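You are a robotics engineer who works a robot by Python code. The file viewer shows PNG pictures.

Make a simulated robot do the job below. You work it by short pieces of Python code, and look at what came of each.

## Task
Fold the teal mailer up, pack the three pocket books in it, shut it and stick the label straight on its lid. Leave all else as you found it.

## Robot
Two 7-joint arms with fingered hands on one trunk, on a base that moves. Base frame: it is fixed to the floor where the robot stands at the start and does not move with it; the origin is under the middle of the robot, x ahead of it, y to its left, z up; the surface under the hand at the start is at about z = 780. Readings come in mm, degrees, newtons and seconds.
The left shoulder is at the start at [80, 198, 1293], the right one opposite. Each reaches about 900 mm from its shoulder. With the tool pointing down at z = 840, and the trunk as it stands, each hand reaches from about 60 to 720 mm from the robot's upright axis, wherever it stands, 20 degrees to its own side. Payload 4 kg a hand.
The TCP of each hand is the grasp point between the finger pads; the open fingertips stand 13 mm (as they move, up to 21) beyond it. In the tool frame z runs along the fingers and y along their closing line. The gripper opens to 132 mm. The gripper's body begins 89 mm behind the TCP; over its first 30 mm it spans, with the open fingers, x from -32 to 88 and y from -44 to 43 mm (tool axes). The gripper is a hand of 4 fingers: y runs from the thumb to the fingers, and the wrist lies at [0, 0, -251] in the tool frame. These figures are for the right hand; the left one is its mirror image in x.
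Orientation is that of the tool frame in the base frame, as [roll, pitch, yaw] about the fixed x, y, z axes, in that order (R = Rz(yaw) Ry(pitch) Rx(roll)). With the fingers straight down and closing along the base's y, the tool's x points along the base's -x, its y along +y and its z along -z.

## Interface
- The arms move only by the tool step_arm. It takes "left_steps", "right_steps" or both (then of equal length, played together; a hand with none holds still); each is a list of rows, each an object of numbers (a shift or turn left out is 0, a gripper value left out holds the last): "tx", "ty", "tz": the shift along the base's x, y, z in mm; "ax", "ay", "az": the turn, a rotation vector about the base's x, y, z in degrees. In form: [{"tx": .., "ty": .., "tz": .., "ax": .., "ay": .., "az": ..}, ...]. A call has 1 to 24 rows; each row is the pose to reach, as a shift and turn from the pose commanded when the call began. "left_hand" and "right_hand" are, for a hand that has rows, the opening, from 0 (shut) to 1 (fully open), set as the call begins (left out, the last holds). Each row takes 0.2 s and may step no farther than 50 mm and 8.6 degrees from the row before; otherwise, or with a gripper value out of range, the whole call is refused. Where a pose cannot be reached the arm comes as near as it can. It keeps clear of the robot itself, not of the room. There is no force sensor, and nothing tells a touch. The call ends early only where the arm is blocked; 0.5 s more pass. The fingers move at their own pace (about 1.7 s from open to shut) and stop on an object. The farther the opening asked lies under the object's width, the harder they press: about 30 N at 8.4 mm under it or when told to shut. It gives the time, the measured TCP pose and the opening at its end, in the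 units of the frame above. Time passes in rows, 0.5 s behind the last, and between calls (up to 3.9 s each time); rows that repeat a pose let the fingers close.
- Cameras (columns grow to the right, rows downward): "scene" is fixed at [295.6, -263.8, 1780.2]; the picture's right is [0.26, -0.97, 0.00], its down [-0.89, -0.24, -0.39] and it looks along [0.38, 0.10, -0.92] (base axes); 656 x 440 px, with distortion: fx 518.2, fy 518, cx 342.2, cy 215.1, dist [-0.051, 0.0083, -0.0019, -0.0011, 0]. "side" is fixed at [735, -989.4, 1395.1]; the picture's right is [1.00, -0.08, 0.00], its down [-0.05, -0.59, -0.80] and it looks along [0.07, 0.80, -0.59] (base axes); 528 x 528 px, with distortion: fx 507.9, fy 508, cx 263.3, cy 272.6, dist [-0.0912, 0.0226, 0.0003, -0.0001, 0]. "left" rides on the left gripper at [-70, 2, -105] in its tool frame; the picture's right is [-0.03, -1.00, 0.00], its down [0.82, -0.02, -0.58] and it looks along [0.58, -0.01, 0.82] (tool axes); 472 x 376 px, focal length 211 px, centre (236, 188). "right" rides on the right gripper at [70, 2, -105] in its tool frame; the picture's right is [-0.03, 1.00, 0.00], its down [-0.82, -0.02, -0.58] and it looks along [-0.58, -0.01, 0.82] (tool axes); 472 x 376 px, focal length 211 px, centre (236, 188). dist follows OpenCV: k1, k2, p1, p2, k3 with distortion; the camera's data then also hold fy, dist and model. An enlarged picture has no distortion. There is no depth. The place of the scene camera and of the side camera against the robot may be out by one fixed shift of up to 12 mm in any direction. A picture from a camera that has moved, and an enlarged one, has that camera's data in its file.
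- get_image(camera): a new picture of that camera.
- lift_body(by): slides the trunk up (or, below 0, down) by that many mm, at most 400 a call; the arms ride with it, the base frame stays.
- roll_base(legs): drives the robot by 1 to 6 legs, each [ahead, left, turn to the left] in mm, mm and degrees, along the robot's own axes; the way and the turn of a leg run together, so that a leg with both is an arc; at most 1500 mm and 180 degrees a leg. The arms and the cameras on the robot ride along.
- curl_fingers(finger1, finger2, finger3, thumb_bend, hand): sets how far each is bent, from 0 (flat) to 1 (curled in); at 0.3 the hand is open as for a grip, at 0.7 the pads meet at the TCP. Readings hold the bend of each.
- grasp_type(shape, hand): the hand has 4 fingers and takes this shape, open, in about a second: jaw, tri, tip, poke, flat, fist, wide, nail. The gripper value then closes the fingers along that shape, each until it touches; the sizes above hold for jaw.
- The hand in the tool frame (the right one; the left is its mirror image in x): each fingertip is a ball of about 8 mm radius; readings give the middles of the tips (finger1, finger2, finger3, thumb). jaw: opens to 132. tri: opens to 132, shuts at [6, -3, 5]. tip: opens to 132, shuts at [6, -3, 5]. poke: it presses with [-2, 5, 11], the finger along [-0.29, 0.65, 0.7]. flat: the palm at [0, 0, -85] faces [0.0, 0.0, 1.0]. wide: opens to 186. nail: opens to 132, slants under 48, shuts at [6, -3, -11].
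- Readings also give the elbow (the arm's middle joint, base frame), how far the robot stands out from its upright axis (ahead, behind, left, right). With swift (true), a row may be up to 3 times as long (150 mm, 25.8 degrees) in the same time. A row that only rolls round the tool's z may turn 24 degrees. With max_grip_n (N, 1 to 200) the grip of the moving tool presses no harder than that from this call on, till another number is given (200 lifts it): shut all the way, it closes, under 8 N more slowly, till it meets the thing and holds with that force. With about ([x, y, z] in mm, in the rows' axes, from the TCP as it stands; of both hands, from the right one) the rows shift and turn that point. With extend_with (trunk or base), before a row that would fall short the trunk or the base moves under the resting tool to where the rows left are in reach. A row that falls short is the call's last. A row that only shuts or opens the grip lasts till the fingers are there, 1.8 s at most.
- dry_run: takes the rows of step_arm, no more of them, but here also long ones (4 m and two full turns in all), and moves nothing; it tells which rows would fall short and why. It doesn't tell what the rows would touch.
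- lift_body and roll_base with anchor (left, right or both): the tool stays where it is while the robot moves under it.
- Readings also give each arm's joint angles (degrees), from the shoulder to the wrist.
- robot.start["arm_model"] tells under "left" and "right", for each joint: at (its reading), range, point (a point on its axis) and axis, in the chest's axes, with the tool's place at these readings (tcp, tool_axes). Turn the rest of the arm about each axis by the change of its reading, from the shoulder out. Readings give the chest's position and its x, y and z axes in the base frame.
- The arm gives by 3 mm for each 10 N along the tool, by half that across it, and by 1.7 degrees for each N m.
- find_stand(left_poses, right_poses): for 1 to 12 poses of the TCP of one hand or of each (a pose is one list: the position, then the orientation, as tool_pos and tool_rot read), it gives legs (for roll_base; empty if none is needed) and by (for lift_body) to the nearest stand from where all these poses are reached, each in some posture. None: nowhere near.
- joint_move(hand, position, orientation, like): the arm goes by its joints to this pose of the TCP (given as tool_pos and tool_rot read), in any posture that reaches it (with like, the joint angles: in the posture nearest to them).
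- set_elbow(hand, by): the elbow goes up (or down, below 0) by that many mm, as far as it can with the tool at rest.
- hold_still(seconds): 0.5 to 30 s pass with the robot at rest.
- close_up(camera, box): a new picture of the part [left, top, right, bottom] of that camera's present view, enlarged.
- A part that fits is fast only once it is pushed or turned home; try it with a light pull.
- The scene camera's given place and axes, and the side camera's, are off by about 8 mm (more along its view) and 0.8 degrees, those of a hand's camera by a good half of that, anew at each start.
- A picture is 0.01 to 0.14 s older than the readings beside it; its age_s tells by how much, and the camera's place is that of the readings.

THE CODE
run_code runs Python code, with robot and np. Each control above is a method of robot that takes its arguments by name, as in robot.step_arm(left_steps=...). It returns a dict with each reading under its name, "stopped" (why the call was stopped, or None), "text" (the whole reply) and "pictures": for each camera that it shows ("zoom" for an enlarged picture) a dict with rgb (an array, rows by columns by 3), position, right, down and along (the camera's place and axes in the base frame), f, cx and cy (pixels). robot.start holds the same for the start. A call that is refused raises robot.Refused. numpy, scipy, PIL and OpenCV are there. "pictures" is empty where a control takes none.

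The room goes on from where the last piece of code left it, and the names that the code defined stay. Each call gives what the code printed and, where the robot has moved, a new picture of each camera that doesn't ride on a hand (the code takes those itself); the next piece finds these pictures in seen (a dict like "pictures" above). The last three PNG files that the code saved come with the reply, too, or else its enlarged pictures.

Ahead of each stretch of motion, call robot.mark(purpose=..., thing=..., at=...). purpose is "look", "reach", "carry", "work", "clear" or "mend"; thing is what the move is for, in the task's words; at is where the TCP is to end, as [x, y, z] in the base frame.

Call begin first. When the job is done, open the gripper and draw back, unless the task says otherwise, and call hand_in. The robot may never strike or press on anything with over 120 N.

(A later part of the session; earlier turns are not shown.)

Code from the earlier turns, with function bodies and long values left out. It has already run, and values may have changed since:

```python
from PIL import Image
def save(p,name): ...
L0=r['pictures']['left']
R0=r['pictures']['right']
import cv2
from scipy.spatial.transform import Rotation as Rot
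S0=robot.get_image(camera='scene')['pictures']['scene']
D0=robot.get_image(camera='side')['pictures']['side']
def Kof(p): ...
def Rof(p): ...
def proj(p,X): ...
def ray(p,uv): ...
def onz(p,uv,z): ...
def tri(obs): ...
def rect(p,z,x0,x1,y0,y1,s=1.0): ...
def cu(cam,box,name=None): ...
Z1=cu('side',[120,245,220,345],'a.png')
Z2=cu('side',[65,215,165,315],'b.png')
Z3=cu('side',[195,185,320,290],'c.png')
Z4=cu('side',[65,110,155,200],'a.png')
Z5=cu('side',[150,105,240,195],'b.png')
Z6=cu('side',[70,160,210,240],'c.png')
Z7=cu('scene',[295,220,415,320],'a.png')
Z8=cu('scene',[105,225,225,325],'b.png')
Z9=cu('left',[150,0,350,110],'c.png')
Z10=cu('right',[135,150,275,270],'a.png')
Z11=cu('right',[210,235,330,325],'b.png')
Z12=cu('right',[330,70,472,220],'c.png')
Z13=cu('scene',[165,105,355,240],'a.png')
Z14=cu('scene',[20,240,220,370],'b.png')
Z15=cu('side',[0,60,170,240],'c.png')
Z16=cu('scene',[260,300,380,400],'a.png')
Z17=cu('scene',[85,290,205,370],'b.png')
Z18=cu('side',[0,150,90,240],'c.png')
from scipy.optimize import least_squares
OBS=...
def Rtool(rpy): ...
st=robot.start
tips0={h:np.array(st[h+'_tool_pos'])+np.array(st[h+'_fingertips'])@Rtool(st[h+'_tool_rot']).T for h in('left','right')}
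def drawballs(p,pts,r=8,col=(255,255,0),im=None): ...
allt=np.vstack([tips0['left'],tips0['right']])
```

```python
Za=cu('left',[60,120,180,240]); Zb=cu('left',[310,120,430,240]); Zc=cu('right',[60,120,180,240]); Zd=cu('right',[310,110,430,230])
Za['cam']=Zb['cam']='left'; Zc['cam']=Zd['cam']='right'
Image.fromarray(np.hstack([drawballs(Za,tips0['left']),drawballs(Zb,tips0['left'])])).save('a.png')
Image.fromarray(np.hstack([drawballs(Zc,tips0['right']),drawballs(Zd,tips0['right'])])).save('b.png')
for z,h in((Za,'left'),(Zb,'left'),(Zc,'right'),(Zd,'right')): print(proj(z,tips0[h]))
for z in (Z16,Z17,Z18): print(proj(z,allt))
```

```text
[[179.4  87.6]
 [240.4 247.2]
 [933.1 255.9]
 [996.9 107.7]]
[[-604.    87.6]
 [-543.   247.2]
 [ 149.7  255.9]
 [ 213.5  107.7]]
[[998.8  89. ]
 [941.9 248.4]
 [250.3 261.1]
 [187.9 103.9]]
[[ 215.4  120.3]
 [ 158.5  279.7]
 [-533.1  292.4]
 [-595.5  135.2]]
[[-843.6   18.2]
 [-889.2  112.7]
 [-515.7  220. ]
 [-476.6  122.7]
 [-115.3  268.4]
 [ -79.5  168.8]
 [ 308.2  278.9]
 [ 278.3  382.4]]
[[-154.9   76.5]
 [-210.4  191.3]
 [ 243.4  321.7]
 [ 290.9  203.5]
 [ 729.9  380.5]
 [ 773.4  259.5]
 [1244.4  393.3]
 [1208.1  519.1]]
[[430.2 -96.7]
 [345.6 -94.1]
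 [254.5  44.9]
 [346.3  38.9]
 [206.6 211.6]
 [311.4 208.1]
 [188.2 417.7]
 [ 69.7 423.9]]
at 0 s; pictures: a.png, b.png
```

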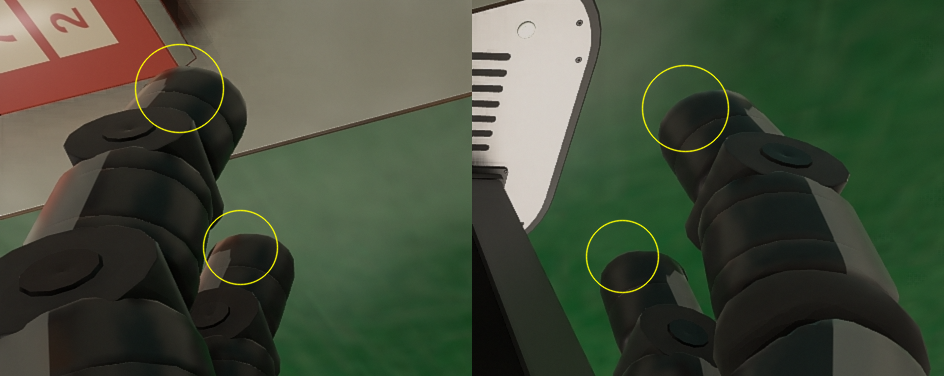

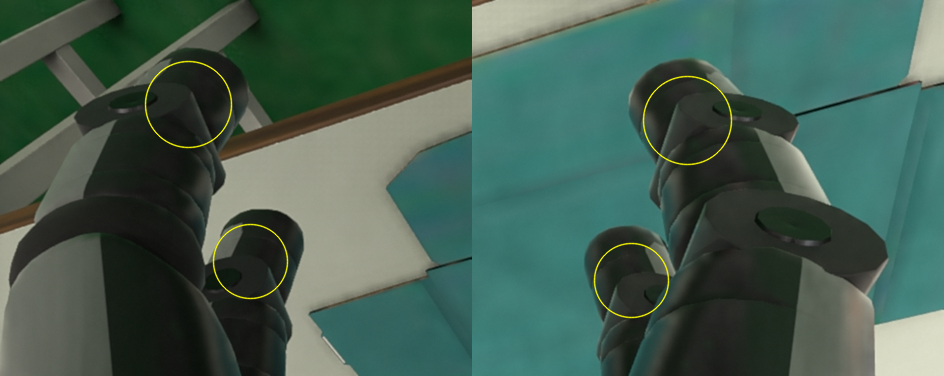

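```python
CAMS=['scene','side','left','right']
COR={c:np.zeros(6) for c in CAMS}
def corr(p,C=None):
    C=COR if C is None else C
    c=C[p['cam']]; R=Rof(p)
    U,_,Vt=np.linalg.svd(R); R=U@Vt
    R2=Rot.from_rotvec(np.radians(c[3:])).as_matrix()@R
    q=dict(p); q['position']=np.array(p['position'])+R.T@c[:3]; q['right'],q['down'],q['along']=R2
    return q
TIP=[(Za,(193,112),tips0['left'][0]),(Za,(255,271),tips0['left'][1]),(Zb,(239,135),tips0['left'][3]),(Zb,(170,289),tips0['left'][2]),
(Zc,(195,92),tips0['right'][3]),(Zc,(262,246),tips0['right'][2]),(Zd,(207,104),tips0['right'][0]),(Zd,(153,263),tips0['right'][1]),
(Z18,(224,214),allt[4]),(Z18,(326,209),allt[5]),(Z18,(208,423),allt[6]),(Z18,(90,428),allt[7]),(Z18,(364,47),allt[3]),
(Z16,(330,288),allt[6]),(Z16,(302,394),allt[7]),(Z17,(333,212),allt[3]),(Z17,(282,337),allt[2])]
def perp(p,uv,X):
    v=ray(p,uv); d=X-p['position']; e=d-v*(d@v); return e
def BA(OBS,TIP,flat=[],sig=0.4):
    keys=list(OBS); X0=np.array([tri([(corr(p),uv) for p,uv in OBS[k]])[0] for k in keys])
    # precompute camera-frame rays
    def cray(p,uv):
        K,d=Kof(p); n=cv2.undistortPoints(np.array([[uv]],float),K,d)[0,0]; v=np.array([n[0],n[1],1.]); return v/np.linalg.norm(v)
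    rows=[]
    for i,k in enumerate(keys):
        for p,uv in OBS[k]: rows.append((CAMS.index(p['cam']),np.array(p['position']),Rof(p),cray(p,uv),i,np.zeros(3),sig*(1.5 if p['cam'] in('left','right') else 1)))
    for p,uv,X in TIP: rows.append((CAMS.index(p['cam']),np.array(p['position']),Rof(p),cray(p,uv),-1,np.array(X),1.0))
    ci=np.array([r[0] for r in rows]); P=np.array([r[1] for r in rows]); RR=np.array([r[2] for r in rows]); V=np.array([r[3] for r in rows]); I=np.array([r[4] for r in rows]); XF=np.array([r[5] for r in rows]); SG=np.array([r[6] for r in rows])
    def f(x):
        C=x[:24].reshape(4,6); X=x[24:].reshape(-1,3)
        dR=Rot.from_rotvec(np.radians(C[:,3:])).as_matrix()
        pos=P+np.einsum('nji,nj->ni',RR,C[ci,:3])
        R2=dR[ci]@RR
        v=np.einsum('nji,nj->ni',R2,V)
        XX=np.where((I>=0)[:,None],X[I],XF); d=XX-pos
        e=(d-v*np.sum(d*v,1)[:,None])/SG[:,None]
        pr=np.concatenate([C[:2,:3].ravel()/9,C[:2,3:].ravel()/0.6,C[2:,:3].ravel()/3,C[2:,3:].ravel()/0.35])
        ex=[]
        for grp in flat:
            zz=X[[keys.index(k) for k in grp],2]; ex.append((zz-zz.mean())/0.3)
        return np.concatenate([e.ravel(),pr]+ex)
    s=least_squares(f,np.concatenate([np.array([COR[c] for c in CAMS]).ravel(),X0.ravel()]),loss='soft_l1',f_scale=2)
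    C={c:s.x[i*6:i*6+6] for i,c in enumerate(CAMS)}; X=dict(zip(keys,s.x[24:].reshape(-1,3)))
    res=np.linalg.norm(f(s.x)[:len(rows)*3].reshape(-1,3),axis=1)*SG
    return C,X,res,I
C,XP,res,I=BA(OBS,TIP,flat=[['Rs1','Rs2','Rs3','Rs4','Ls1','Ls4']])
np.set_printoptions(precision=2)
print(C)
for i,k in enumerate(XP): print(k,XP[k],res[I==i])
print(res[I<0])
```

```text
{'scene': array([-2.38, -1.  , -1.43, -0.22,  0.44, -0.04]), 'side': array([ 4.22,  0.44, -8.48, -0.06,  0.3 ,  0.12]), 'left': array([-2.94, -4.48,  1.43, -0.46,  0.25,  0.44]), 'right': array([ 0.05,  2.41, -4.75,  0.29, -0.02, -0.03])}
Rin_f [ 562.98 -293.4   780.63] [0.26 0.31 0.64]
Rin_b [ 699.54 -251.71  780.96] [0.33 0.35 0.22]
Rout_f [ 532.77 -220.11  780.91] [0.24 0.22 0.49 0.22]
Rout_b [ 682.63 -173.93  781.2 ] [0.24 0.16 0.75]
Rs1 [ 528.51 -132.69  781.24] [0.1  0.25 0.11 0.6 ]
Rs2 [ 558.99 -123.12  781.23] [0.15 0.19 0.25 0.87]
Rs3 [ 606.41 -108.23  781.17] [0.19 0.25 0.26]
Rs4 [637.15 -98.67 781.18] [0.15 0.22 0.29]
RFe_o [ 477.48 -230.01  781.23] [0.05 0.09 0.26]
RFe_f [ 457.92 -209.59  780.7 ] [0.11 0.22 0.3 ]
F_R [ 438.92 -166.57  780.66] [0.11 0.17 0.19]
F_L [369.03  60.22 780.68] [0.47 0.14 0.07 0.52 0.29]
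LFe_o [364.58 133.75 781.87] [0.09 0.49 0.7  0.42]
LFe_f [359.99 106.14 780.67] [0.12 0.26 0.29 0.21]
Lin_f [399.59 234.69 781.45] [0.32 0.37 0.1  0.2 ]
Lin_b [535.27 277.4  781.44] [0.15 0.44 0.26]
Lout_f [416.07 157.14 780.96] [0.12 0.39 0.27 0.52 0.3 ]
Lout_b [565.86 203.4  780.83] [0.1  0.12]
Ls1 [461.77  82.48 781.38] [0.31 0.1  0.48]
Ls4 [569.83 116.02 781.11] [0.21 0.36]
Rw_far [862.84 -95.13 781.42] [0.24 0.36 0.29]
Rw_mid [ 809.54 -111.74  781.78] [0.33 0.19 0.54]
Lid_R [871.91 -24.19 781.91] [0.08 0.22 0.38]
Lid_L [806.49 187.33 781.08] [0.38 0.39]
Lw_far [758.3  241.37 781.53] [0.23 0.25]
Lw_mid [706.56 225.17 781.79] [0.48 0.49]
RBe_o [ 734.2  -150.36  781.33] [0.24 0.34 0.26]
RBe_b [ 738.83 -123.05  781.89] [0.49 0.21 1.39]
LBe_o [620.81 213.52 782.  ] [0.06 0.1 ]
LBe_b [641.75 194.23 780.03] [0.1  0.12]
[0.55 0.26 0.8  0.77 1.21 0.2  1.35 1.24 0.81 1.55 1.04 0.63 0.79 1.17 0.42 2.6  1.74]
at 0 s; pictures: none, as the robot has not moved
```

```python
COR.update(C)
pairs=[('Rin_f','Lin_f'),('Rin_b','Lin_b'),('Rout_f','Lout_f'),('Rout_b','Lout_b'),('Rs1','Ls1'),('Rs4','Ls4'),('RFe_o','LFe_o'),('F_R','F_L'),('Lid_R','Lid_L'),('Rw_far','Lw_far')]
d=sum(XP[b]-XP[a] for a,b in pairs); TH=np.degrees(np.arctan2(-d[0],d[1])); print(TH)
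O=np.mean([XP[k] for k in('Rs1','Rs4','Ls1','Ls4')],0); O[2]=0; print(O)
def Rz(a): return Rot.from_euler('z',a,degrees=True).as_matrix()
def Rx(a): return Rot.from_euler('x',a,degrees=True).as_matrix()
def Ry(a): return Rot.from_euler('y',a,degrees=True).as_matrix()
O0=O.copy(); TH0=TH
def toB(X,O_=None,T_=None): return (np.asarray(X,float)-(O if O_ is None else O_))@Rz(TH if T_ is None else T_)
def toW(X,O_=None,T_=None): return np.asarray(X,float)@Rz(TH if T_ is None else T_).T+(O if O_ is None else O_)
for k in XP: print(k,toB(XP[k]))
def rectB(p,z,u0,u1,v0,v1,s=1.0,step=50,grid=True):
    us=np.arange(u1,u0,-1/s); vs=np.arange(v1,v0,-1/s)
    UU,VV=np.meshgrid(us,vs,indexing='ij')
    uv=proj(corr(p),toW(np.stack([UU,VV,np.full_like(UU,z)],-1))).astype(np.float32)
    im=cv2.remap(p['rgb'],uv[...,0],uv[...,1],cv2.INTER_CUBIC)
    for x in range(int(np.ceil(u0/step))*step,int(u1),step):
        r=int((u1-x)*s); cv2.line(im,(0,r),(im.shape[1] if grid else 25,r),(255,255,0),1); cv2.putText(im,str(x),(2,r-2),0,0.4,(255,0,0),1)
    for y in range(int(np.ceil(v0/step))*step,int(v1),step):
        c=int((v1-y)*s); cv2.line(im,(c,0),(c,im.shape[0] if grid else 25),(255,255,0),1); cv2.putText(im,str(y),(c+2,12),0,0.4,(255,0,0),1)
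    return im
ZS=cu('scene',[110,100,410,360]); ZS['cam']='scene'
ZD=cu('side',[65,130,325,330]); ZD['cam']='side'
def enh(im): return np.clip((im.astype(float)-20)*2.0,0,255).astype(np.uint8)
Image.fromarray(enh(rectB(ZS,781.2,-190,380,-300,300,1.8,grid=False))).save('a.png')
Image.fromarray(enh(rectB(ZD,781.2,-190,380,-300,300,1.8,grid=False))).save('b.png')
Image.fromarray(rectB(S0,778.5,-300,550,-600,650,0.9,step=100)).save('c.png')
```

```text
17.224675773749876
[549.31  -8.21   0.  ]
Rin_f [ -71.39 -276.45  780.63]
Rin_b [  71.38 -277.06  780.96]
Rout_f [ -78.55 -197.49  780.91]
Rout_b [  78.27 -197.76  781.2 ]
Rs1 [ -56.73 -112.73  781.24]
Rs2 [ -24.78 -112.62  781.23]
Rs3 [  24.92 -112.43  781.17]
Rs4 [  57.11 -112.41  781.18]
RFe_o [-134.29 -190.57  781.23]
RFe_f [-146.92 -165.28  780.7 ]
F_R [-152.34 -118.56  780.66]
F_L [-151.93  118.75  780.68]
LFe_o [-134.41  190.3   781.87]
LFe_f [-146.97  165.29  780.67]
Lin_f [-71.08 276.34 781.45]
Lin_b [ 71.16 276.96 781.44]
Lout_f [-78.31 197.39 780.96]
Lout_b [ 78.46 197.23 780.83]
Ls1 [-56.76 112.55 781.38]
Ls4 [ 56.38 112.59 781.11]
Rw_far [ 273.72 -175.85  781.42]
Rw_mid [ 217.9  -175.94  781.78]
Lid_R [ 303.39 -110.79  781.91]
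Lid_L [303.55 110.62 781.08]
Lw_far [273.51 176.51 781.53]
Lw_mid [219.3  176.36 781.79]
RBe_o [ 134.5  -190.52  781.33]
RBe_b [ 147.01 -165.8   781.89]
LBe_o [133.95 190.62 782.  ]
LBe_b [148.24 165.99 780.03]
at 0 s; pictures: a.png, b.png, c.png
```

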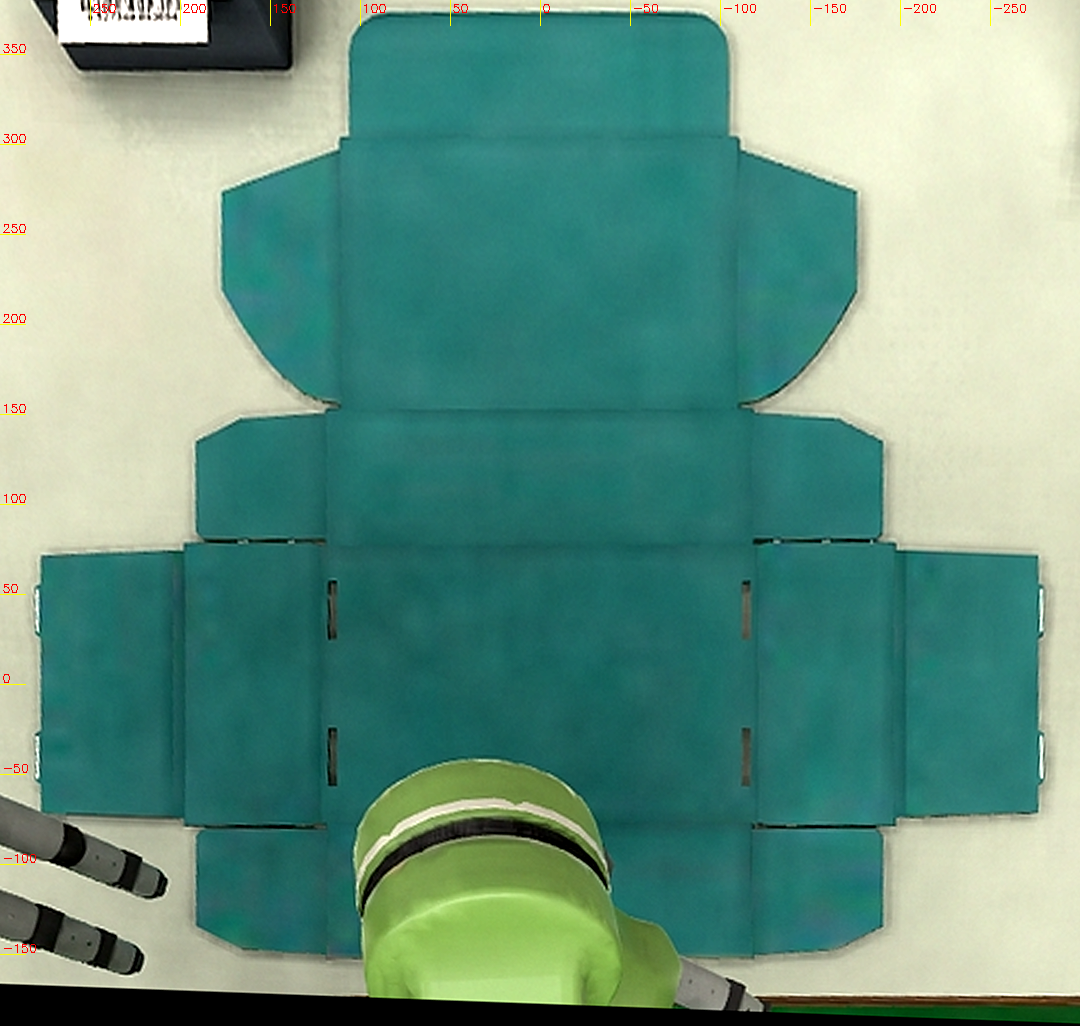

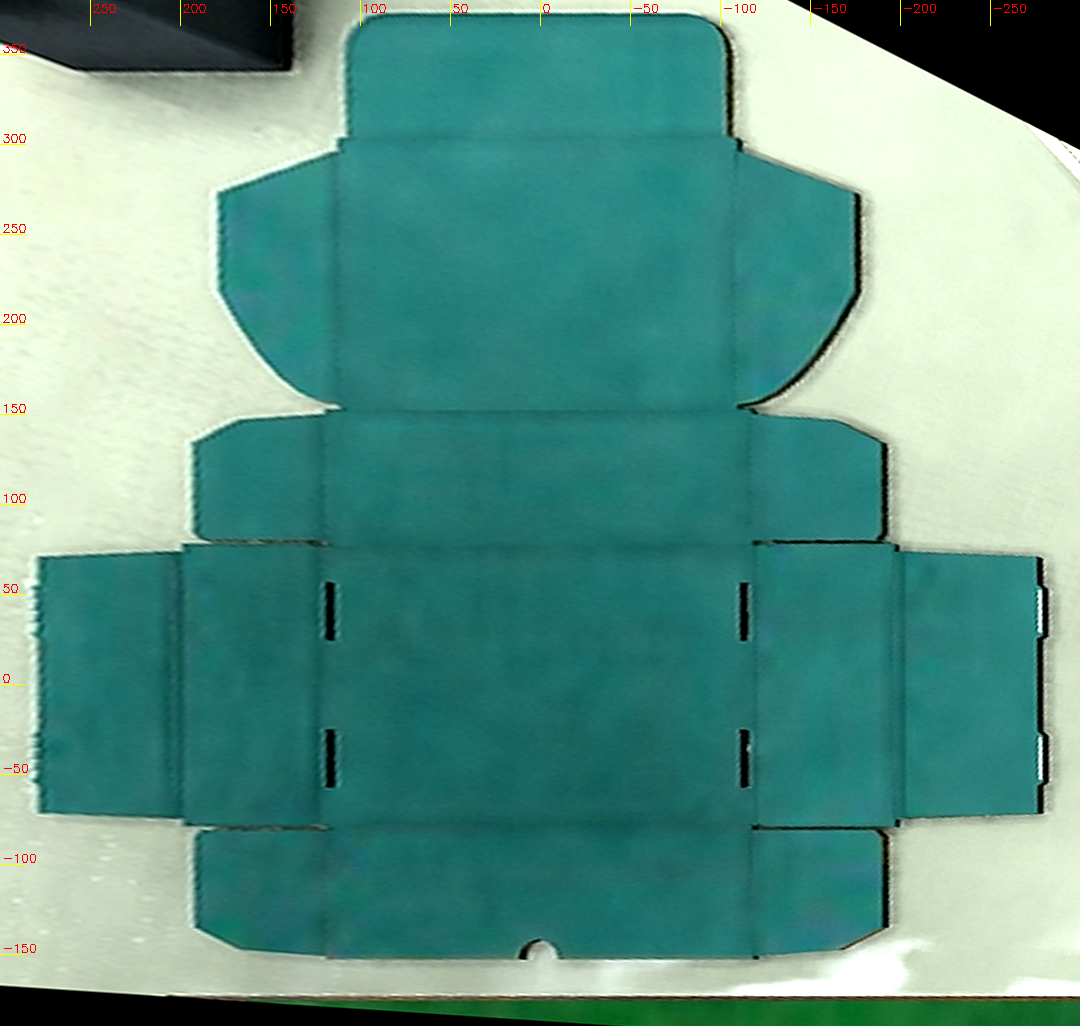

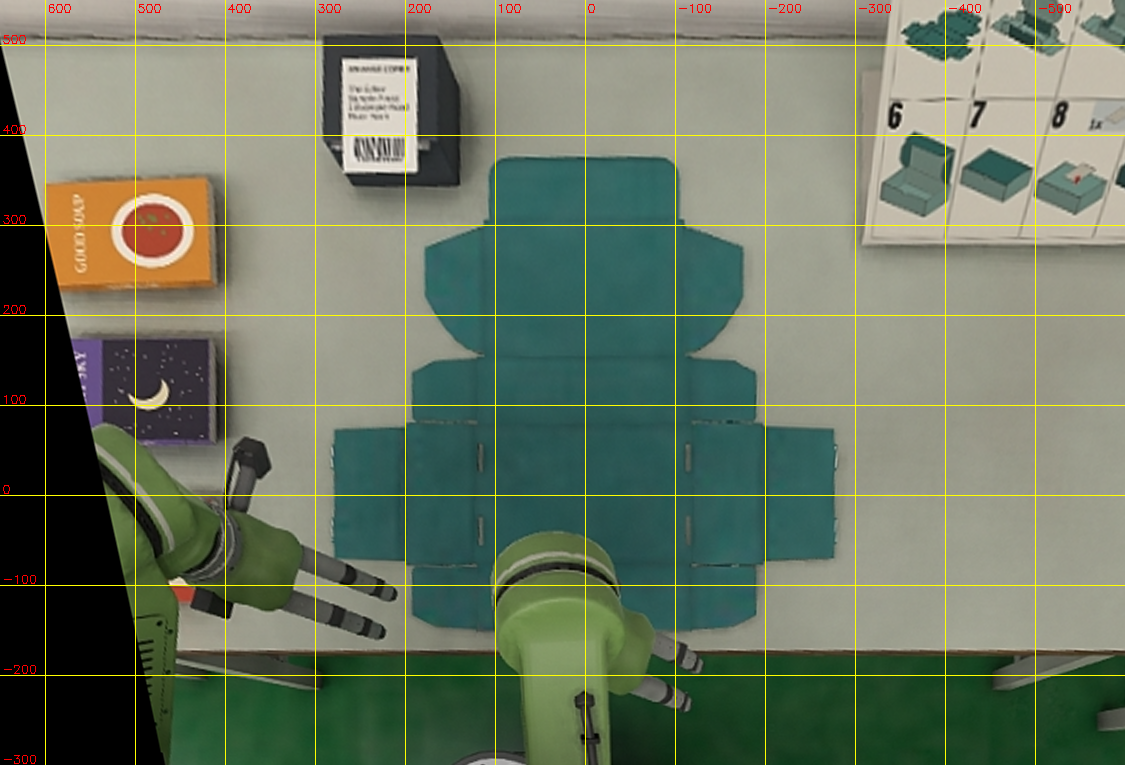

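```python
def cu(cam,box,name=None):
    r=robot.close_up(camera=cam,box=[float(b) for b in box]); z=r['pictures']['zoom']; z['cam']=cam
    if name: save(z,name)
    return z
Zs1=cu('scene',[0,120,110,195],'a.png'); Zs2=cu('scene',[0,190,110,265],'b.png'); Zs3=cu('left',[0,20,140,190],'c.png')
Zl1=cu('scene',[120,62,230,142]); Zl2=cu('side',[225,120,315,200])
```

```text
at 0 s; pictures: a.png, b.png, c.png
```

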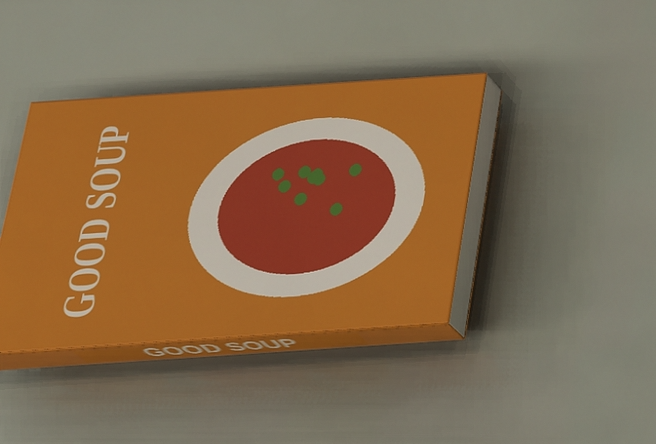

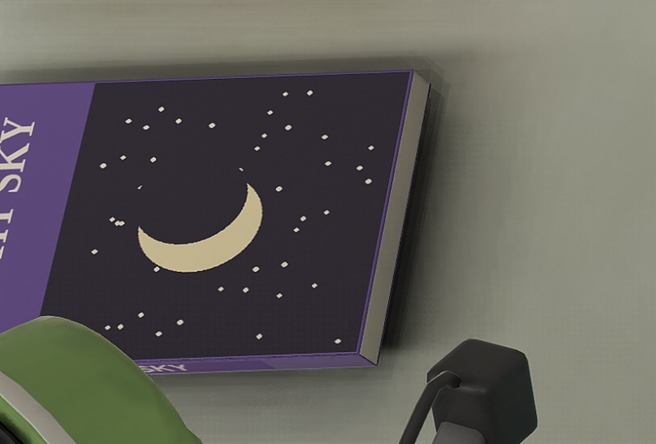

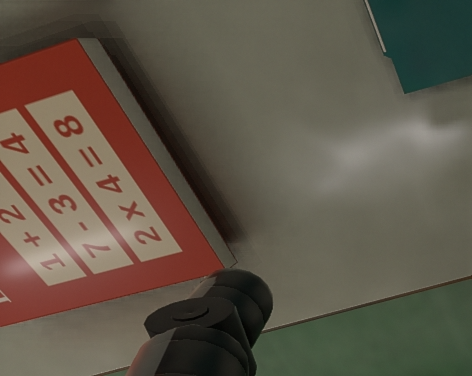

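```python
def T(*obs):
    X,e=tri([(corr(p),uv) for p,uv in obs]); return toB(X),np.round(e,1)
print('orange near-back top',T((Zs1,(486,73)),(Z5,(471,231))))
print('orange near-front top',T((Zs1,(448,323)),(Z5,(272,265))))
print('orange near-front bot',T((Zs1,(465,339)),(Z5,(273,288))))
print('orange far-back top',T((Zs1,(31,102)),(Z5,(364,123))))
print('purple near-back top',T((Zs2,(413,69)),(Z5,(150,282))))
print('purple near-front top',T((Zs2,(358,352)),(Z4,(427,291))))
print('purple near-front bot',T((Zs2,(377,366)),(Z4,(429,314))))
print('red near-back top',T((Zs3,(78,39)),(Z4,(299,312))))
print('red near-back bot',T((Zs3,(97,39)),(Z4,(302,335))))
print('red near-front top',T((Zs3,(226,268)),(Z4,(71,344))))
for n,a,b in [('lab back L',(203,114),(316,168)),('lab back R',(392,108),(380,228)),('lab front R',(369,350),(143,268)),('lab front L',(172,357),(89,205)),('disp bottom front R',(477,378),(235,425)),('bar R',(405,281),(222,267))]:
    print(n,T((Zl1,a),(Zl2,b)))
```

```text
orange near-back top (array([334.95, 404.6 , 803.89]), array([0.1, 0.1]))
orange near-front top (array([225.14, 400.81, 803.36]), array([0.3, 0.3]))
orange near-front bot (array([224.59, 400.19, 791.19]), array([0.2, 0.2]))
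orange far-back top (array([329.21, 580.21, 803.43]), array([0.2, 0.2]))
purple near-back top (array([161.36, 402.63, 803.41]), array([0.2, 0.2]))
purple near-front top (array([ 51.26, 402.55, 803.33]), array([0., 0.]))
purple near-front bot (array([ 50.31, 401.86, 791.21]), array([0.1, 0.1]))
red near-back top (array([-13.36, 400.92, 803.12]), array([0.3, 0.3]))
red near-back bot (array([-13.45, 401.86, 790.53]), array([0.2, 0.2]))
red near-front top (array([-122.64,  403.55,  803.35]), array([0.2, 0.2]))
lab back L (array([422.54, 235.63, 855.1 ]), array([0., 0.]))
lab back R (array([421.96, 159.15, 855.36]), array([0.1, 0.1]))
lab front R (array([306.29, 158.35, 855.2 ]), array([0.2, 0.2]))
lab front L (array([307.43, 235.15, 854.36]), array([0.3, 0.3]))
disp bottom front R (array([341.88, 138.31, 780.25]), array([0.4, 0.4]))
bar R (array([339.22, 147.37, 854.35]), array([0.4, 0.4]))
at 0 s; pictures: none, as the robot has not moved
```

```python
AM=robot.start['arm_model']
def fk(h,q,full=False):
    m=AM[h]; R=np.eye(3); t=np.zeros(3); pts=[]; axs=[]
    for i in range(7):
        p=np.array(m['point'][i]); a=np.array(m['axis'][i]); a=a/np.linalg.norm(a)
        pts.append(R@p+t); axs.append(R@a)
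        Ri=cv2.Rodrigues(a*np.radians(q[i]-m['at'][i]))[0]
        t=R@(p-Ri@p)+t; R=R@Ri
    P=R@np.array(m['tcp'])+t; Rt=R@np.array(m['tool_axes']).T
    return (P,Rt,np.array(pts),np.array(axs)) if full else (P,Rt)
def ik(h,P,R,q0,iters=80):
    rg=np.array(AM[h]['range']); q=np.array(q0,float); mid=rg.mean(1); half=(rg[:,1]-rg[:,0])/2
    for it in range(iters):
        p,r,pts,axs=fk(h,q,True)
        e=np.concatenate([(P-p)/300,Rot.from_matrix(R@r.T).as_rotvec()])
        J=np.vstack([np.cross(axs,p-pts).T/300,axs.T])
        if np.linalg.norm(e)<2e-4 and it>8: break
        if np.linalg.norm(e)>0.3: e=e*0.3/np.linalg.norm(e)
        free=np.ones(7)
        for k in range(3):
            Jw=J*free; Ji=Jw.T@np.linalg.inv(Jw@Jw.T+1e-4*np.eye(6))
            g=-((q-mid)/half)**5*0.05*free*(it<iters-15)
            dq=np.degrees(Ji@e+(np.eye(7)-Ji@Jw)@g)
            bad=((q+dq<rg[:,0])|(q+dq>rg[:,1]))&(free>0)
            if not bad.any(): break
            free[bad]=0
        q=np.clip(q+dq,rg[:,0],rg[:,1])
    p,r=fk(h,q)
    return q,np.linalg.norm(P-p),np.degrees(np.linalg.norm(Rot.from_matrix(R@r.T).as_rotvec()))
def unit(v): v=np.array(v,float); return v/np.linalg.norm(v)
def frame(z,y=None,x=None):
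    z=unit(z)
    if y is not None:
        y=np.array(y,float); y=unit(y-z*(y@z)); return np.array([np.cross(y,z),y,z]).T
    x=np.array(x,float); x=unit(x-z*(x@z)); return np.array([x,np.cross(z,x),z]).T
# ---- mailer model (flat coords u,v ; z=0 is the inner face)
def mirror(P): return [(u,-v) for u,v in P]
PAN={'base':(None,None,None,[(-78,-122),(78,-122),(78,122),(-78,122)]),
'front':('base',(-78,0),(0,1),[(-78,-118.6),(-152,-118.6),(-152,118.6),(-78,118.6)]),
'back':('base',(78,0),(0,-1),[(78,-118.6),(152.5,-118.6),(152.5,118.6),(78,118.6)]),
'lid':('back',(152.5,0),(0,-1),[(152.5,-110.7),(303.5,-110.7),(303.5,110.7),(152.5,110.7)]),
'tuck':('lid',(303.5,0),(0,-1),[(303.5,-105),(355,-105),(367,-100),(372,-88),(372,88),(367,100),(355,105),(303.5,105)])}
for s,n in((1,'L'),(-1,'R')):
    f=(lambda P:P) if s>0 else mirror
    PAN['fe'+n]=('front',(0,s*118.6),(s,0),f([(-80.5,118.6),(-80.5,186),(-85,190.5),(-134.3,190.5),(-147,165.3),(-150,118.6)]))
    PAN['be'+n]=('back',(0,s*118.6),(s,0),f([(80.5,118.6),(80.5,186),(85,190.5),(134.3,190.5),(147,165.3),(150,118.6)]))
    PAN['out'+n]=('base',(0,s*122),(s,0),f([(-78.4,122),(-78.4,197.4),(78.4,197.4),(78.4,122)]))
    PAN['str'+n]=('out'+n,(0,s*197.4),(s,0),f([(-74,197.4),(-74,203.5),(74,203.5),(74,197.4)]))
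    PAN['in'+n]=('str'+n,(0,s*203.5),(s,0),f([(-74,203.5),(-71.2,276.7),(71.2,276.7),(74,203.5)]))
    PAN['w'+n]=('lid',(0,s*110.7),(s,0),f([(155,110.7),(158,126),(170,143),(192,161),(218.5,176.2),(273.6,176.2),(296,110.7)]))
ZT=778.5; ZB=781.2
def boxT(ang,pose=None):
    # returns name->(R,t) mapping flat coords to the work frame B
    out={}
    for n,(par,hp,ax,poly) in PAN.items():
        if par is None:
            out[n]=(np.eye(3),np.array([0,0,ZB])) if pose is None else pose
        else:
            Rp,tp=out[par]; p=np.array([hp[0],hp[1],0.]); Ri=cv2.Rodrigues(np.array([ax[0],ax[1],0.])*np.radians(ang.get(n,0)))[0]
            out[n]=(Rp@Ri,Rp@(p-Ri@p)+tp)
    return out
def boxpolys(ang,pose=None):
    Tt=boxT(ang,pose); return {n:np.array([[u,v,0] for u,v in PAN[n][3]])@Tt[n][0].T+Tt[n][1] for n in PAN}
def overlay(p,ang,pose=None,im=None,col=(255,255,0),names=None):
    q=corr(p); im=p['rgb'].copy() if im is None else im
    for n,P in boxpolys(ang,pose).items():
        if names and n not in names: continue
        PP=np.vstack([np.linspace(P[i],P[(i+1)%len(P)],6) for i in range(len(P))])
        uv=proj(q,toW(PP))
        if np.abs(uv).max()<5000: cv2.polylines(im,[np.round(uv*16).astype(np.int32)],True,col,1,cv2.LINE_AA,4)
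    return im
Image.fromarray(np.hstack([overlay(ZS,{}),cv2.resize(overlay(ZD,{}),(444,444))])).save('a.png')
# finger joints from the side and hand cameras (right hand)
Rr=Rtool(st['right_tool_rot']); Pr=np.array(st['right_tool_pos'])
def onplane(p,uv,P0,n):
    q=corr(p); v=ray(q,uv); return q['position']+v*((P0-q['position'])@n)/(v@n)
for nm,uv,xx in[('f1 PIP',(786-472,224),18+10),('f1 DIP',(736-472,109),18+9)]:
    X=onplane(Zd,uv,Pr+Rr@np.array([xx,0,0]),Rr[:,0]); print(nm,Rr.T@(X-Pr))
for nm,uv,xx in[('th DIP',(131,101),18+9)]:
    X=onplane(Zc,uv,Pr+Rr@np.array([xx,0,0]),Rr[:,0]); print(nm,Rr.T@(X-Pr))
# table legs on the floor
print([toB(onz(corr(S0),uv,0)) for uv in[(498,378),(563,390),(100,385),(20,378)]])
print(toB([1.7,0.5,0]))
```

```text
f1 PIP [ 28.    58.76 -47.94]
f1 DIP [ 27.    71.63 -14.89]
th DIP [ 27.   -71.18 -15.73]
[array([-155.  , -678.12,    0.  ]), array([-204.14, -889.24,    0.  ]), array([-131.74,  648.54,    0.  ]), array([-103.47,  928.27,    0.  ])]
[-520.47  170.48    0.  ]
at 0 s; pictures: a.png
```

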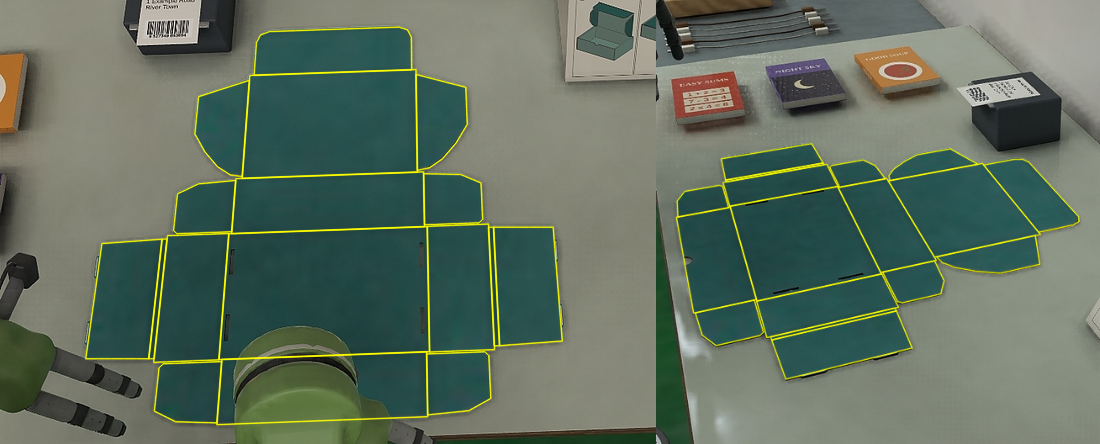

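```python
def finger(b):
    a1=np.radians(40+(b-0.3)*(-57.5)); a2=a1-np.radians(19+(b-0.3)*57.5); a3=a2-np.radians(14+(b-0.3)*42.5)
    p0=np.array([24,-89.]); p1=p0+54*np.array([np.sin(a1),np.cos(a1)]); p2=p1+35.4*np.array([np.sin(a2),np.cos(a2)]); p3=p2+20*np.array([np.sin(a3),np.cos(a3)])
    return np.array([p0,p1,p2,p3])
FS=[(18,1),(-18,1),(-18,-1),(18,-1)]
def tipT(h,i,b):
    m=1 if h=='right' else -1; f=finger(b)[-1]; return np.array([m*FS[i][0],FS[i][1]*f[0],f[1]])
def handpts(h,bends):
    m=1 if h=='right' else -1; P=[];Rr=[];Lb=[]
    for i,b in enumerate(bends):
        f=finger(b); J=np.array([[m*FS[i][0],FS[i][1]*y,z] for y,z in f])
        for k,(n,r0,r1) in enumerate([(7,11,11),(5,10.5,9.5),(4,9.5,8)]):
            for s in np.linspace(0,1,n)[(k>0):]:
                P.append(J[k]*(1-s)+J[k+1]*s); Rr.append(r0*(1-s)+r1*s); Lb.append('f%d_%d'%(i,k))
        Lb[-1]='tip%d'%i
    for z in(-100,-118,-136,-154):
        for x in(-17,0,17):
            for y in(-29,-10,10,29): P.append([x,y,z]); Rr.append(15); Lb.append('palm')
    for z in(-175,-200,-225): P.append([0,0,z]); Rr.append(42); Lb.append('wrist')
    P.append([0,0,-251]); Rr.append(55); Lb.append('wrist')
    for x,r in((40,8),(52,8),(72,18)): P.append([m*x,2,-107]); Rr.append(r); Lb.append('cam')
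    P.append([-m*38,0,-140]); Rr.append(18); Lb.append('box')
    return np.array(P,float),np.array(Rr,float),Lb
print(np.array([finger(b)[-1] for b in(0,.1,.3,.5,.7,1)]))
Rdown=np.diag([-1.,1,-1])   # camera of the right hand toward the robot, y to the left
def reach(h,P,R,stand,zs,q0):
    Pc=np.array(P)-np.array([stand[0],stand[1],zs]); return ik(h,Pc,R,q0)
UE=-133
tests={'right':[],'left':[]}
def addt(h,n,tip,R,off): tests[h].append((n,np.array(tip,float)-R@off,R))
RL=Rz(180)@Rdown
oL=np.array([-18,0,12.])
addt('left','down',(-68,50,789),Ry(-35)@RL,oL); addt('left','dragged',(UE-68,50,789),Ry(-35)@RL,oL); addt('left','vert',(UE-10,55,789),RL,oL)
o=tipT('right',0,0)
addt('right','back0',(UE+140,-105,788),Rdown,o); addt('right','back90',(UE+89,-105,845),Rz(20)@Rdown,o)
addt('right','ear',(UE+25,-100,830),Rdown,o)
addt('right','front0',(UE-136,-60,768),Rz(-60)@Rx(25)@Rdown,o); addt('right','front130',(UE-47,-60,835),Rz(-60)@Rx(25)@Rdown,o)
addt('right','side0',(UE-58,-255,768),Rz(-60)@Rx(25)@Rdown,o); addt('right','side90',(UE,-133,910),Rx(10)@Rdown,o); addt('right','pinch',(UE,-118,810),Rdown,np.zeros(3))
print(Ry(-35)@RL, Rx(25)@Rdown)
for stand,zs in[((-650,0),1293),((-650,0),1200),((-610,0),1293)]:
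    print(stand,zs)
    for h in tests:
        q=np.array(AM[h]['at']); 
        if h=='left': q[6]=30
        for n,P,R in tests[h]:
            q,ep,er=reach(h,P,R,stand,zs,q); pts=fk(h,q,True)[2]
            print(' ',h,n,q.round(0),round(ep,1),round(er,1),'elbow',pts[3].round(0),'wrist',pts[5].round(0))
```

```text
[[114.82 -28.05]
 [103.3  -14.27]
 [ 73.83   5.27]
 [ 40.24  12.03]
 [  8.25   5.91]
 [-26.2  -21.62]]
[[ 0.82 -0.    0.57]
 [-0.   -1.    0.  ]
 [ 0.57 -0.   -0.82]] [[-1.    0.    0.  ]
 [ 0.    0.91  0.42]
 [ 0.    0.42 -0.91]]
(-650, 0) 1293
  right back0 [  2.  57.  -3.  21. 154.  87.  62.] 9.6 1.3 elbow [ 376. -208. -162.] wrist [ 660. -219. -277.]
  right back90 [  1.  44.  15.  27. 147. 106.  36.] 0.0 0.0 elbow [ 359. -202. -174.] wrist [ 662. -207. -225.]
  right ear [  2.   8.  40.  50. 138. 122.  46.] 0.0 0.0 elbow [ 253. -204. -250.] wrist [ 560. -215. -240.]
  right front0 [-24. -56.  38.  98. 158.  67. 158.] 22.7 5.3 elbow [ -63. -262. -265.] wrist [ 206. -140. -351.]
  right front130 [ -6. -13. -11. 126. 162.  94. 127.] 0.0 0.0 elbow [   2. -205. -331.] wrist [ 307. -175. -304.]
  right side0 [ 34.  -3. -11. 110. 162. 108.  82.] 18.9 7.0 elbow [  67. -189. -339.] wrist [ 322. -361. -341.]
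  right side90 [ 11.  23.   5.  89. 118. 163.  11.] 0.0 0.0 elbow [ 251. -230. -287.] wrist [ 535. -285. -183.]
  right pinch [-10.  21.  -4.  93. 124. 143.  44.] 0.0 0.0 elbow [ 223. -171. -305.] wrist [ 517. -118. -232.]
  left down [-22.   3.  14.  88. 142.  85.  88.] 0.0 0.0 elbow [ 163.  164. -318.] wrist [ 446.   50. -278.]
  left dragged [-32. -19.  16. 109. 135.  91.  95.] 0.0 0.0 elbow [  56.  212. -328.] wrist [ 313.   50. -278.]
  left vert [-18.  13.  21.  70. 132. 131.  60.] 0.0 0.0 elbow [ 235.  148. -281.] wrist [ 525.   55. -241.]
(-650, 0) 1200
  right back0 [  2.  49.  12.  30. 144. 112.  52.] 0.0 0.0 elbow [ 369. -208. -160.] wrist [ 675. -220. -189.]
  right back90 [  1.  40.  28.  34. 135. 127.  24.] 0.0 0.0 elbow [ 356. -202. -158.] wrist [ 662. -207. -132.]
  right ear [  2.   7.  52.  51. 123. 144.  31.] 0.0 0.0 elbow [ 262. -204. -221.] wrist [ 560. -215. -147.]
  right front0 [ -9. -49.  23. 122. 164.  87. 133.] 0.0 0.0 elbow [ -85. -225. -278.] wrist [ 218. -175. -278.]
  right front130 [ -6. -34.  33. 116. 153. 112. 121.] 0.0 0.0 elbow [  17. -204. -307.] wrist [ 307. -175. -211.]
  right side0 [ 38. -12.   3. 116. 162. 120.  76.] 0.0 0.0 elbow [  60. -182. -336.] wrist [ 296. -370. -278.]
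  right side90 [ 11.  -2.  81.  31. 131. 147.  24.] 0.0 0.0 elbow [ 242. -229. -163.] wrist [ 535. -285.  -90.]
  right pinch [-10.  -8.  75.  42. 127. 139.  47.] 0.0 0.0 elbow [ 221. -172. -200.] wrist [ 517. -118. -139.]
  left down [-22.   0.  27.  91. 135. 104.  77.] 0.0 0.0 elbow [ 181.  156. -300.] wrist [ 446.   50. -185.]
  left dragged [-32. -23.  32. 113. 126. 111.  81.] 0.0 0.0 elbow [  77.  199. -315.] wrist [ 313.   50. -185.]
  left vert [-18.   6.  47.  61. 117. 151.  45.] 0.0 0.0 elbow [ 245.  144. -239.] wrist [ 525.   55. -148.]
(-610, 0) 1293
  right back0 [  2.  39.   9.  35. 149. 101.  57.] 0.0 0.0 elbow [ 336. -208. -212.] wrist [ 635. -220. -282.]
  right back90 [  1.  29.  24.  43. 140. 118.  29.] 0.0 0.0 elbow [ 315. -202. -220.] wrist [ 622. -207. -225.]
  right ear [  2.   1.  38.  65. 133. 130.  41.] 0.0 0.0 elbow [ 215. -203. -276.] wrist [ 520. -215. -240.]
  right front0 [-30. -56.  27. 105. 158.  62. 167.] 14.1 4.0 elbow [ -83. -292. -259.] wrist [ 167. -147. -364.]
  right front130 [-13. -37.  27. 105. 158.  89. 137.] 21.0 4.1 elbow [ -12. -218. -306.] wrist [ 288. -150. -312.]
  right side0 [ 36. -34.  27. 105. 158. 111.  79.] 62.7 8.9 elbow [  18. -153. -310.] wrist [ 266. -335. -299.]
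  right side90 [ 12.  -6.  51.  66. 130. 149.  22.] 0.0 0.0 elbow [ 204. -224. -260.] wrist [ 495. -285. -183.]
  right pinch [-11.  -7.  40.  73. 129. 136.  50.] 0.0 0.0 elbow [ 181. -177. -287.] wrist [ 477. -118. -232.]
  left down [-24.  -3.  13.  96. 140.  88.  89.] 0.0 0.0 elbow [ 129.  175. -326.] wrist [ 406.   50. -278.]
  left dragged [-37. -24.  14. 115. 132.  92.  99.] 0.0 0.0 elbow [  31.  234. -325.] wrist [ 273.   50. -278.]
  left vert [-19.   5.  24.  78. 128. 137.  58.] 0.0 0.0 elbow [ 200.  155. -297.] wrist [ 485.   55. -241.]
at 0 s; pictures: none, as the robot has not moved
```

```python
from scipy.spatial.transform import Slerp
LAST={}; CMD={}
def upd(r,reset=()):
    LAST.update({k:v for k,v in r.items() if k not in('pictures','text')})
    for h in reset: CMD[h]=meas(h)
    if r.get('stopped'): print('STOPPED',r['stopped'])
    return r
def meas(h): return toB(LAST[h+'_tool_pos']),Rz(TH).T@Rtool(LAST[h+'_tool_rot'])
def tips(h):
    P,R=meas(h); return P+np.array(LAST[h+'_fingertips'])@R.T
def status(hs=('left','right')):
    for h in hs:
        P,R=meas(h); Pc,Rc=CMD[h]
        print(h,'P',P.round(1),'err',(P-Pc).round(1),'roterr',np.degrees(Rot.from_matrix(R@Rc.T).as_rotvec()).round(1),'gap',LAST[h+'_finger_gap'],'bend',LAST[h+'_bend'],'\n  q',LAST[h+'_joint angles'],'\n  tips',tips(h).round(1).tolist())
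    print('t',LAST['time_s'],'chest',toB(LAST['chest position']).round(1))
def ang(R1,R2): return np.degrees(np.linalg.norm(Rot.from_matrix(R1@R2.T).as_rotvec()))
def seg(A,B,n,off=np.zeros(3)):
    sl=Slerp([0,1],Rot.from_matrix([A[1],B[1]])); a=A[0]+A[1]@off; b=B[0]+B[1]@off; out=[]
    for s in np.linspace(0,1,n+1)[1:]:
        R=sl(s).as_matrix(); out.append((a*(1-s)+b*s-R@off,R))
    return out
def line(A,B,d=40,a=8,off=np.zeros(3)):
    n=max(1,int(np.ceil(max(np.linalg.norm(A[0]-B[0])/d,np.linalg.norm(A[0]+A[1]@off-B[0]-B[1]@off)/d,ang(A[1],B[1])/a))))
    return seg(A,B,n,off)
def rows_of(h,poses):
    P0,R0_=CMD[h]; Z=Rz(TH); out=[]
    for P,R in poses:
        t=Z@(P-P0); a=Z@np.degrees(Rot.from_matrix(R@R0_.T).as_rotvec())
        out.append(dict(tx=float(t[0]),ty=float(t[1]),tz=float(t[2]),ax=float(a[0]),ay=float(a[1]),az=float(a[2])))
    return out
def padto(p,n): return p+[p[-1]]*(n-len(p))
def play(left=None,right=None,dry=False,**kw):
    ps={h:p for h,p in(('left',left),('right',right)) if p}
    n=max(len(p) for p in ps.values()); ps={h:padto(list(p),n) for h,p in ps.items()}
    if dry:
        idx=np.unique(np.linspace(0,n-1,min(n,24)).round().astype(int))
        r=robot.dry_run(**{h+'_steps':rows_of(h,[p[i] for i in idx]) for h,p in ps.items()}); print(r['text']); return r
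    k=int(np.ceil(n/24)); cuts=np.linspace(0,n,k+1).round().astype(int)
    for a,b in zip(cuts[:-1],cuts[1:]):
        r=robot.step_arm(**{h+'_steps':rows_of(h,p[a:b]) for h,p in ps.items()},**kw)
        for h,p in ps.items(): CMD[h]=p[b-1]
        upd(r)
        if r.get('stopped'):
            print(r['text']); 
            for h in ps: CMD[h]=meas(h)
            break
    return r
def mark(purpose,thing,P): robot.mark(purpose=purpose,thing=thing,at=[float(x) for x in toW(P)])
def drive(u,v,hd=0):
    x,y,h0=LAST['robot x, y, heading']; W=toW([u,v,0]); d=Rz(h0).T@(W-np.array([x,y,0])); th=TH+hd-h0; t=np.radians(th)
    if abs(t)>1e-3: d=Rz(-th/2)@d*(t/2)/np.sin(t/2)
    return upd(robot.roll_base(legs=[[float(d[0]),float(d[1]),float(th)]]),reset=('left','right'))
upd(robot.start,reset=('left','right'))
mark('reach','teal mailer',[-62,50,800])
r=drive(-655,10); print(r['text'])
r=upd(robot.lift_body(by=-90),reset=('left','right')); status()
print(toB(list(LAST['robot x, y, heading'][:2])+[0]),LAST['robot x, y, heading'])
```

```text
time_s: 2.2
left_tool_pos: [201.6, 71.7, 951.7]
left_tool_rot: [179.8, -0.1, -162.9]
left_finger_gap: 131.9
left_shape: jaw
left_bend: [0.3, 0.3, 0.3, 0.3]
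left_fingertips: [[-18.1, 74.1, 4.2], [18.2, 73.6, 4.1], [18.2, -74.3, 5.4], [-17.7, -74.1, 4.2]]
left_joint angles: [-5.7, -59.5, 95.2, 82.0, 107.2, 162.5, -157.2]
left_elbow: [-77.8, 14.0, 1093.1]
right_tool_pos: [306.1, -201.0, 949.8]
right_tool_rot: [179.9, 0.0, -163.0]
right_finger_gap: 132.0
right_shape: jaw
right_bend: [0.3, 0.3, 0.3, 0.3]
right_fingertips: [[18.1, 74.0, 5.2], [-18.5, 73.8, 5.2], [-18.0, -73.8, 4.8], [18.6, -73.5, 5.5]]
right_joint angles: [-14.9, -50.5, 94.0, 74.5, 105.8, 163.9, 30.7]
right_elbow: [63.9, -352.4, 1090.1]
trunk travel left (down, up): [-702.0, 138.0]
robot x, y, heading: [-84.4, -195.4, 17.2]
stands out: [443.0, 275.0, 275.0, 299.0]
chest position: [-80.3, -195.3, 1293.1]
chest axes: [[0.9555, 0.295, 0.0001], [-0.295, 0.9555, 0.0012], [0.0003, -0.0012, 1.0]]
left P [-308.6  179.   859.8] err [0. 0. 0.] roterr [0. 0. 0.] gap 131.9 bend [0.3, 0.3, 0.3, 0.3] 
  q [-5.7, -58.5, 93.3, 82.9, 107.2, 162.5, -157.1] 
  tips [[-290.4, 253.1, 855.4], [-326.7, 252.7, 855.6], [-327.0, 104.8, 854.6], [-291.1, 104.9, 855.7]]
right P [-288.8 -110.7  860.4] err [0. 0. 0.] roterr [0. 0. 0.] gap 132.0 bend [0.3, 0.3, 0.3, 0.3] 
  q [-15.0, -49.4, 91.7, 75.9, 105.1, 164.7, 30.1] 
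  tips [[-306.7, -36.7, 855.4], [-270.1, -37.0, 855.3], [-270.9, -184.6, 855.4], [-307.5, -184.2, 854.8]]
t 3.8 chest [-655.6    9.4 1207.9]
[-660.6     8.93    0.  ] [-84.3, -195.3, 17.2]
at 4 s; pictures: scene, side
```

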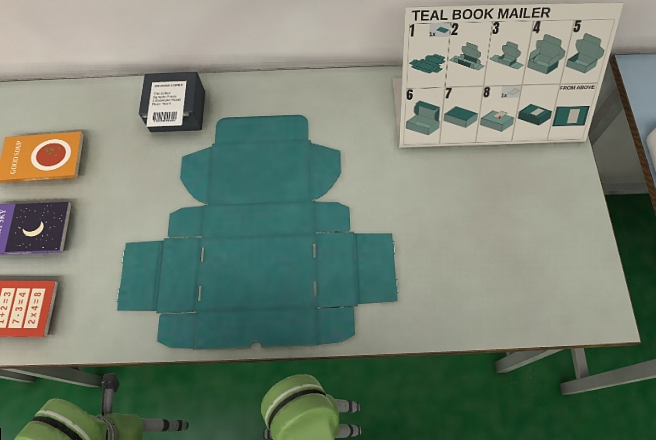

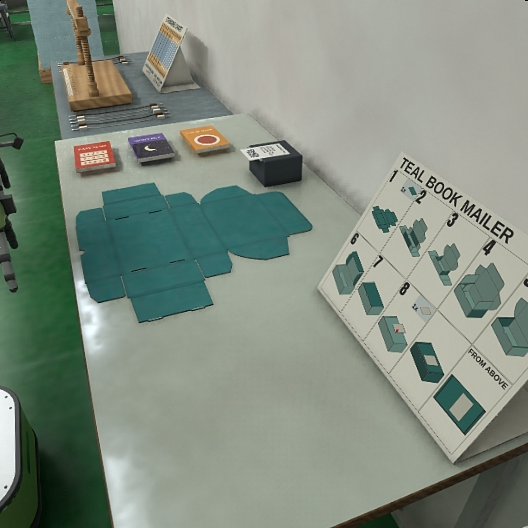

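```python
def grab(cam):
    p=robot.get_image(camera=cam)['pictures'][cam]; p['cam']=cam; return p
ZE=cu('scene',[150,300,370,400]); ZE2=cu('side',[55,200,175,320])
Image.fromarray(np.vstack([rectB(ZE,778.5,-200,-130,-200,200,3,step=10,grid=False),rectB(ZE2,778.5,-200,-130,-200,200,3,step=10,grid=False)])).save('a.png')
RH=Ry(-35)@RL
offL=np.array([-18,0,12.])
A=CMD['left']; 
tipL=np.array([-62,45,ZB+8])
B=(tipL+[0,0,14]-RH@offL,RH)
# turn counter-clockwise on the way
y0=np.degrees(np.arctan2(-A[1][1,0],-A[1][0,0])); 
pl=[]
N=23
for s in np.linspace(0,1,N+1)[1:]:
    R=Ry(-35*s)@Rz(180*s)@Rdown
    P=A[0]*(1-s)+B[0]*s; P[2]=A[0][2]+(B[0][2]-A[0][2])*s**3
    pl.append((P,R))
print(max(ang(a[1],b[1]) for a,b in zip([A]+pl,pl)))
pr=seg(CMD['right'],(np.array([10,-335,825.]),Rdown),N)
play(left=pl,right=pr,dry=True)
```

```text
8.133947256288927
left hand would fall short: row 23 (row 23: joint 4, 7 at its end (1 is at the shoulder); short by 3.0 mm and 101.0 degrees; another posture of the arm reaches the last pose; with extend_with the robot looks for a place from which the rows are in reach)
left fingertips at the last pose, as now bent (base frame): [[494.0, -55.0, 810.0], [523.0, -46.0, 831.0], [479.0, 95.0, 830.0], [451.0, 87.0, 810.0]]
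right fingertips at the last pose, as now bent (base frame): [[619.0, -261.0, 819.0], [654.0, -250.0, 819.0], [698.0, -391.0, 819.0], [663.0, -402.0, 819.0]]
at 4 s; pictures: scene, side, a.png
```

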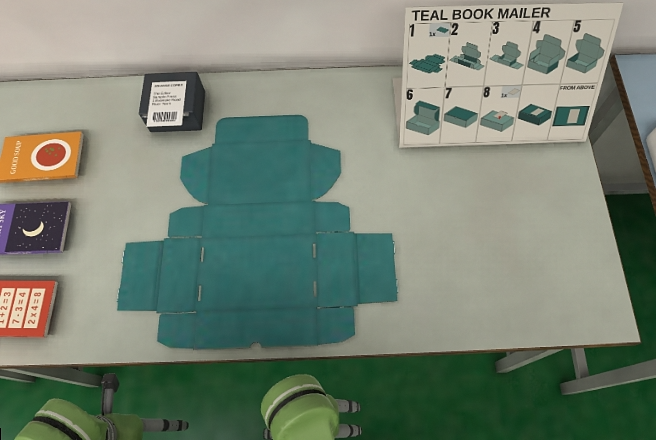

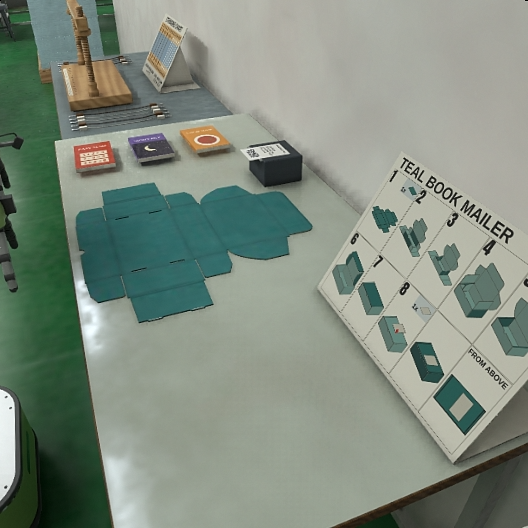

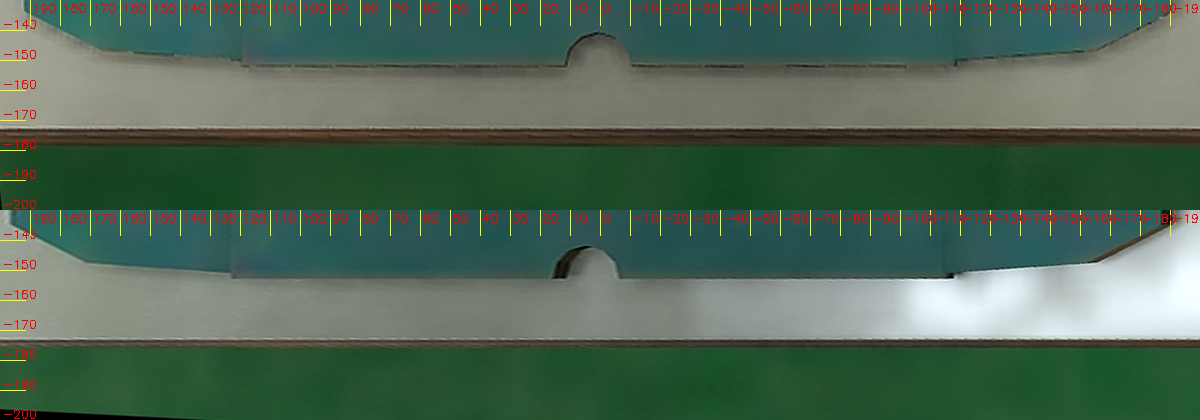

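```python
def rows_of(h,poses):
    P0,R0_=CMD[h]; Z=Rz(TH); out=[]; prev=np.zeros(3)
    for P,R in poses:
        t=Z@(P-P0); a=Z@np.degrees(Rot.from_matrix(R@R0_.T).as_rotvec()); n=np.linalg.norm(a)
        if n>90:
            a2=a*(n-360)/n
            if np.linalg.norm(a2-prev)<np.linalg.norm(a-prev): a=a2
        prev=a
        out.append(dict(tx=float(t[0]),ty=float(t[1]),tz=float(t[2]),ax=float(a[0]),ay=float(a[1]),az=float(a[2])))
    return out
print(rows_of('left',pl)[-2:])
_=play(left=pl,right=pr,dry=True)
```

```text
[{'tx': 270.4843366085613, 'ty': -50.3747457693919, 'tz': -31.895691155760915, 'ax': -46.23465806415718, 'ay': -17.706456369526066, 'az': 165.3473673835432}, {'tx': 282.77907918167773, 'ty': -52.6645069407279, 'tz': -36.44579961421323, 'ax': -51.500099841420635, 'ay': -15.748073445949016, 'az': 171.84786841093117}]
every row is in reach
left fingertips at the last pose, as now bent (base frame): [[494.0, -55.0, 810.0], [523.0, -46.0, 831.0], [479.0, 95.0, 830.0], [451.0, 87.0, 810.0]]
right fingertips at the last pose, as now bent (base frame): [[619.0, -261.0, 819.0], [654.0, -250.0, 819.0], [698.0, -391.0, 819.0], [663.0, -402.0, 819.0]]
at 4 s; pictures: scene, side
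```

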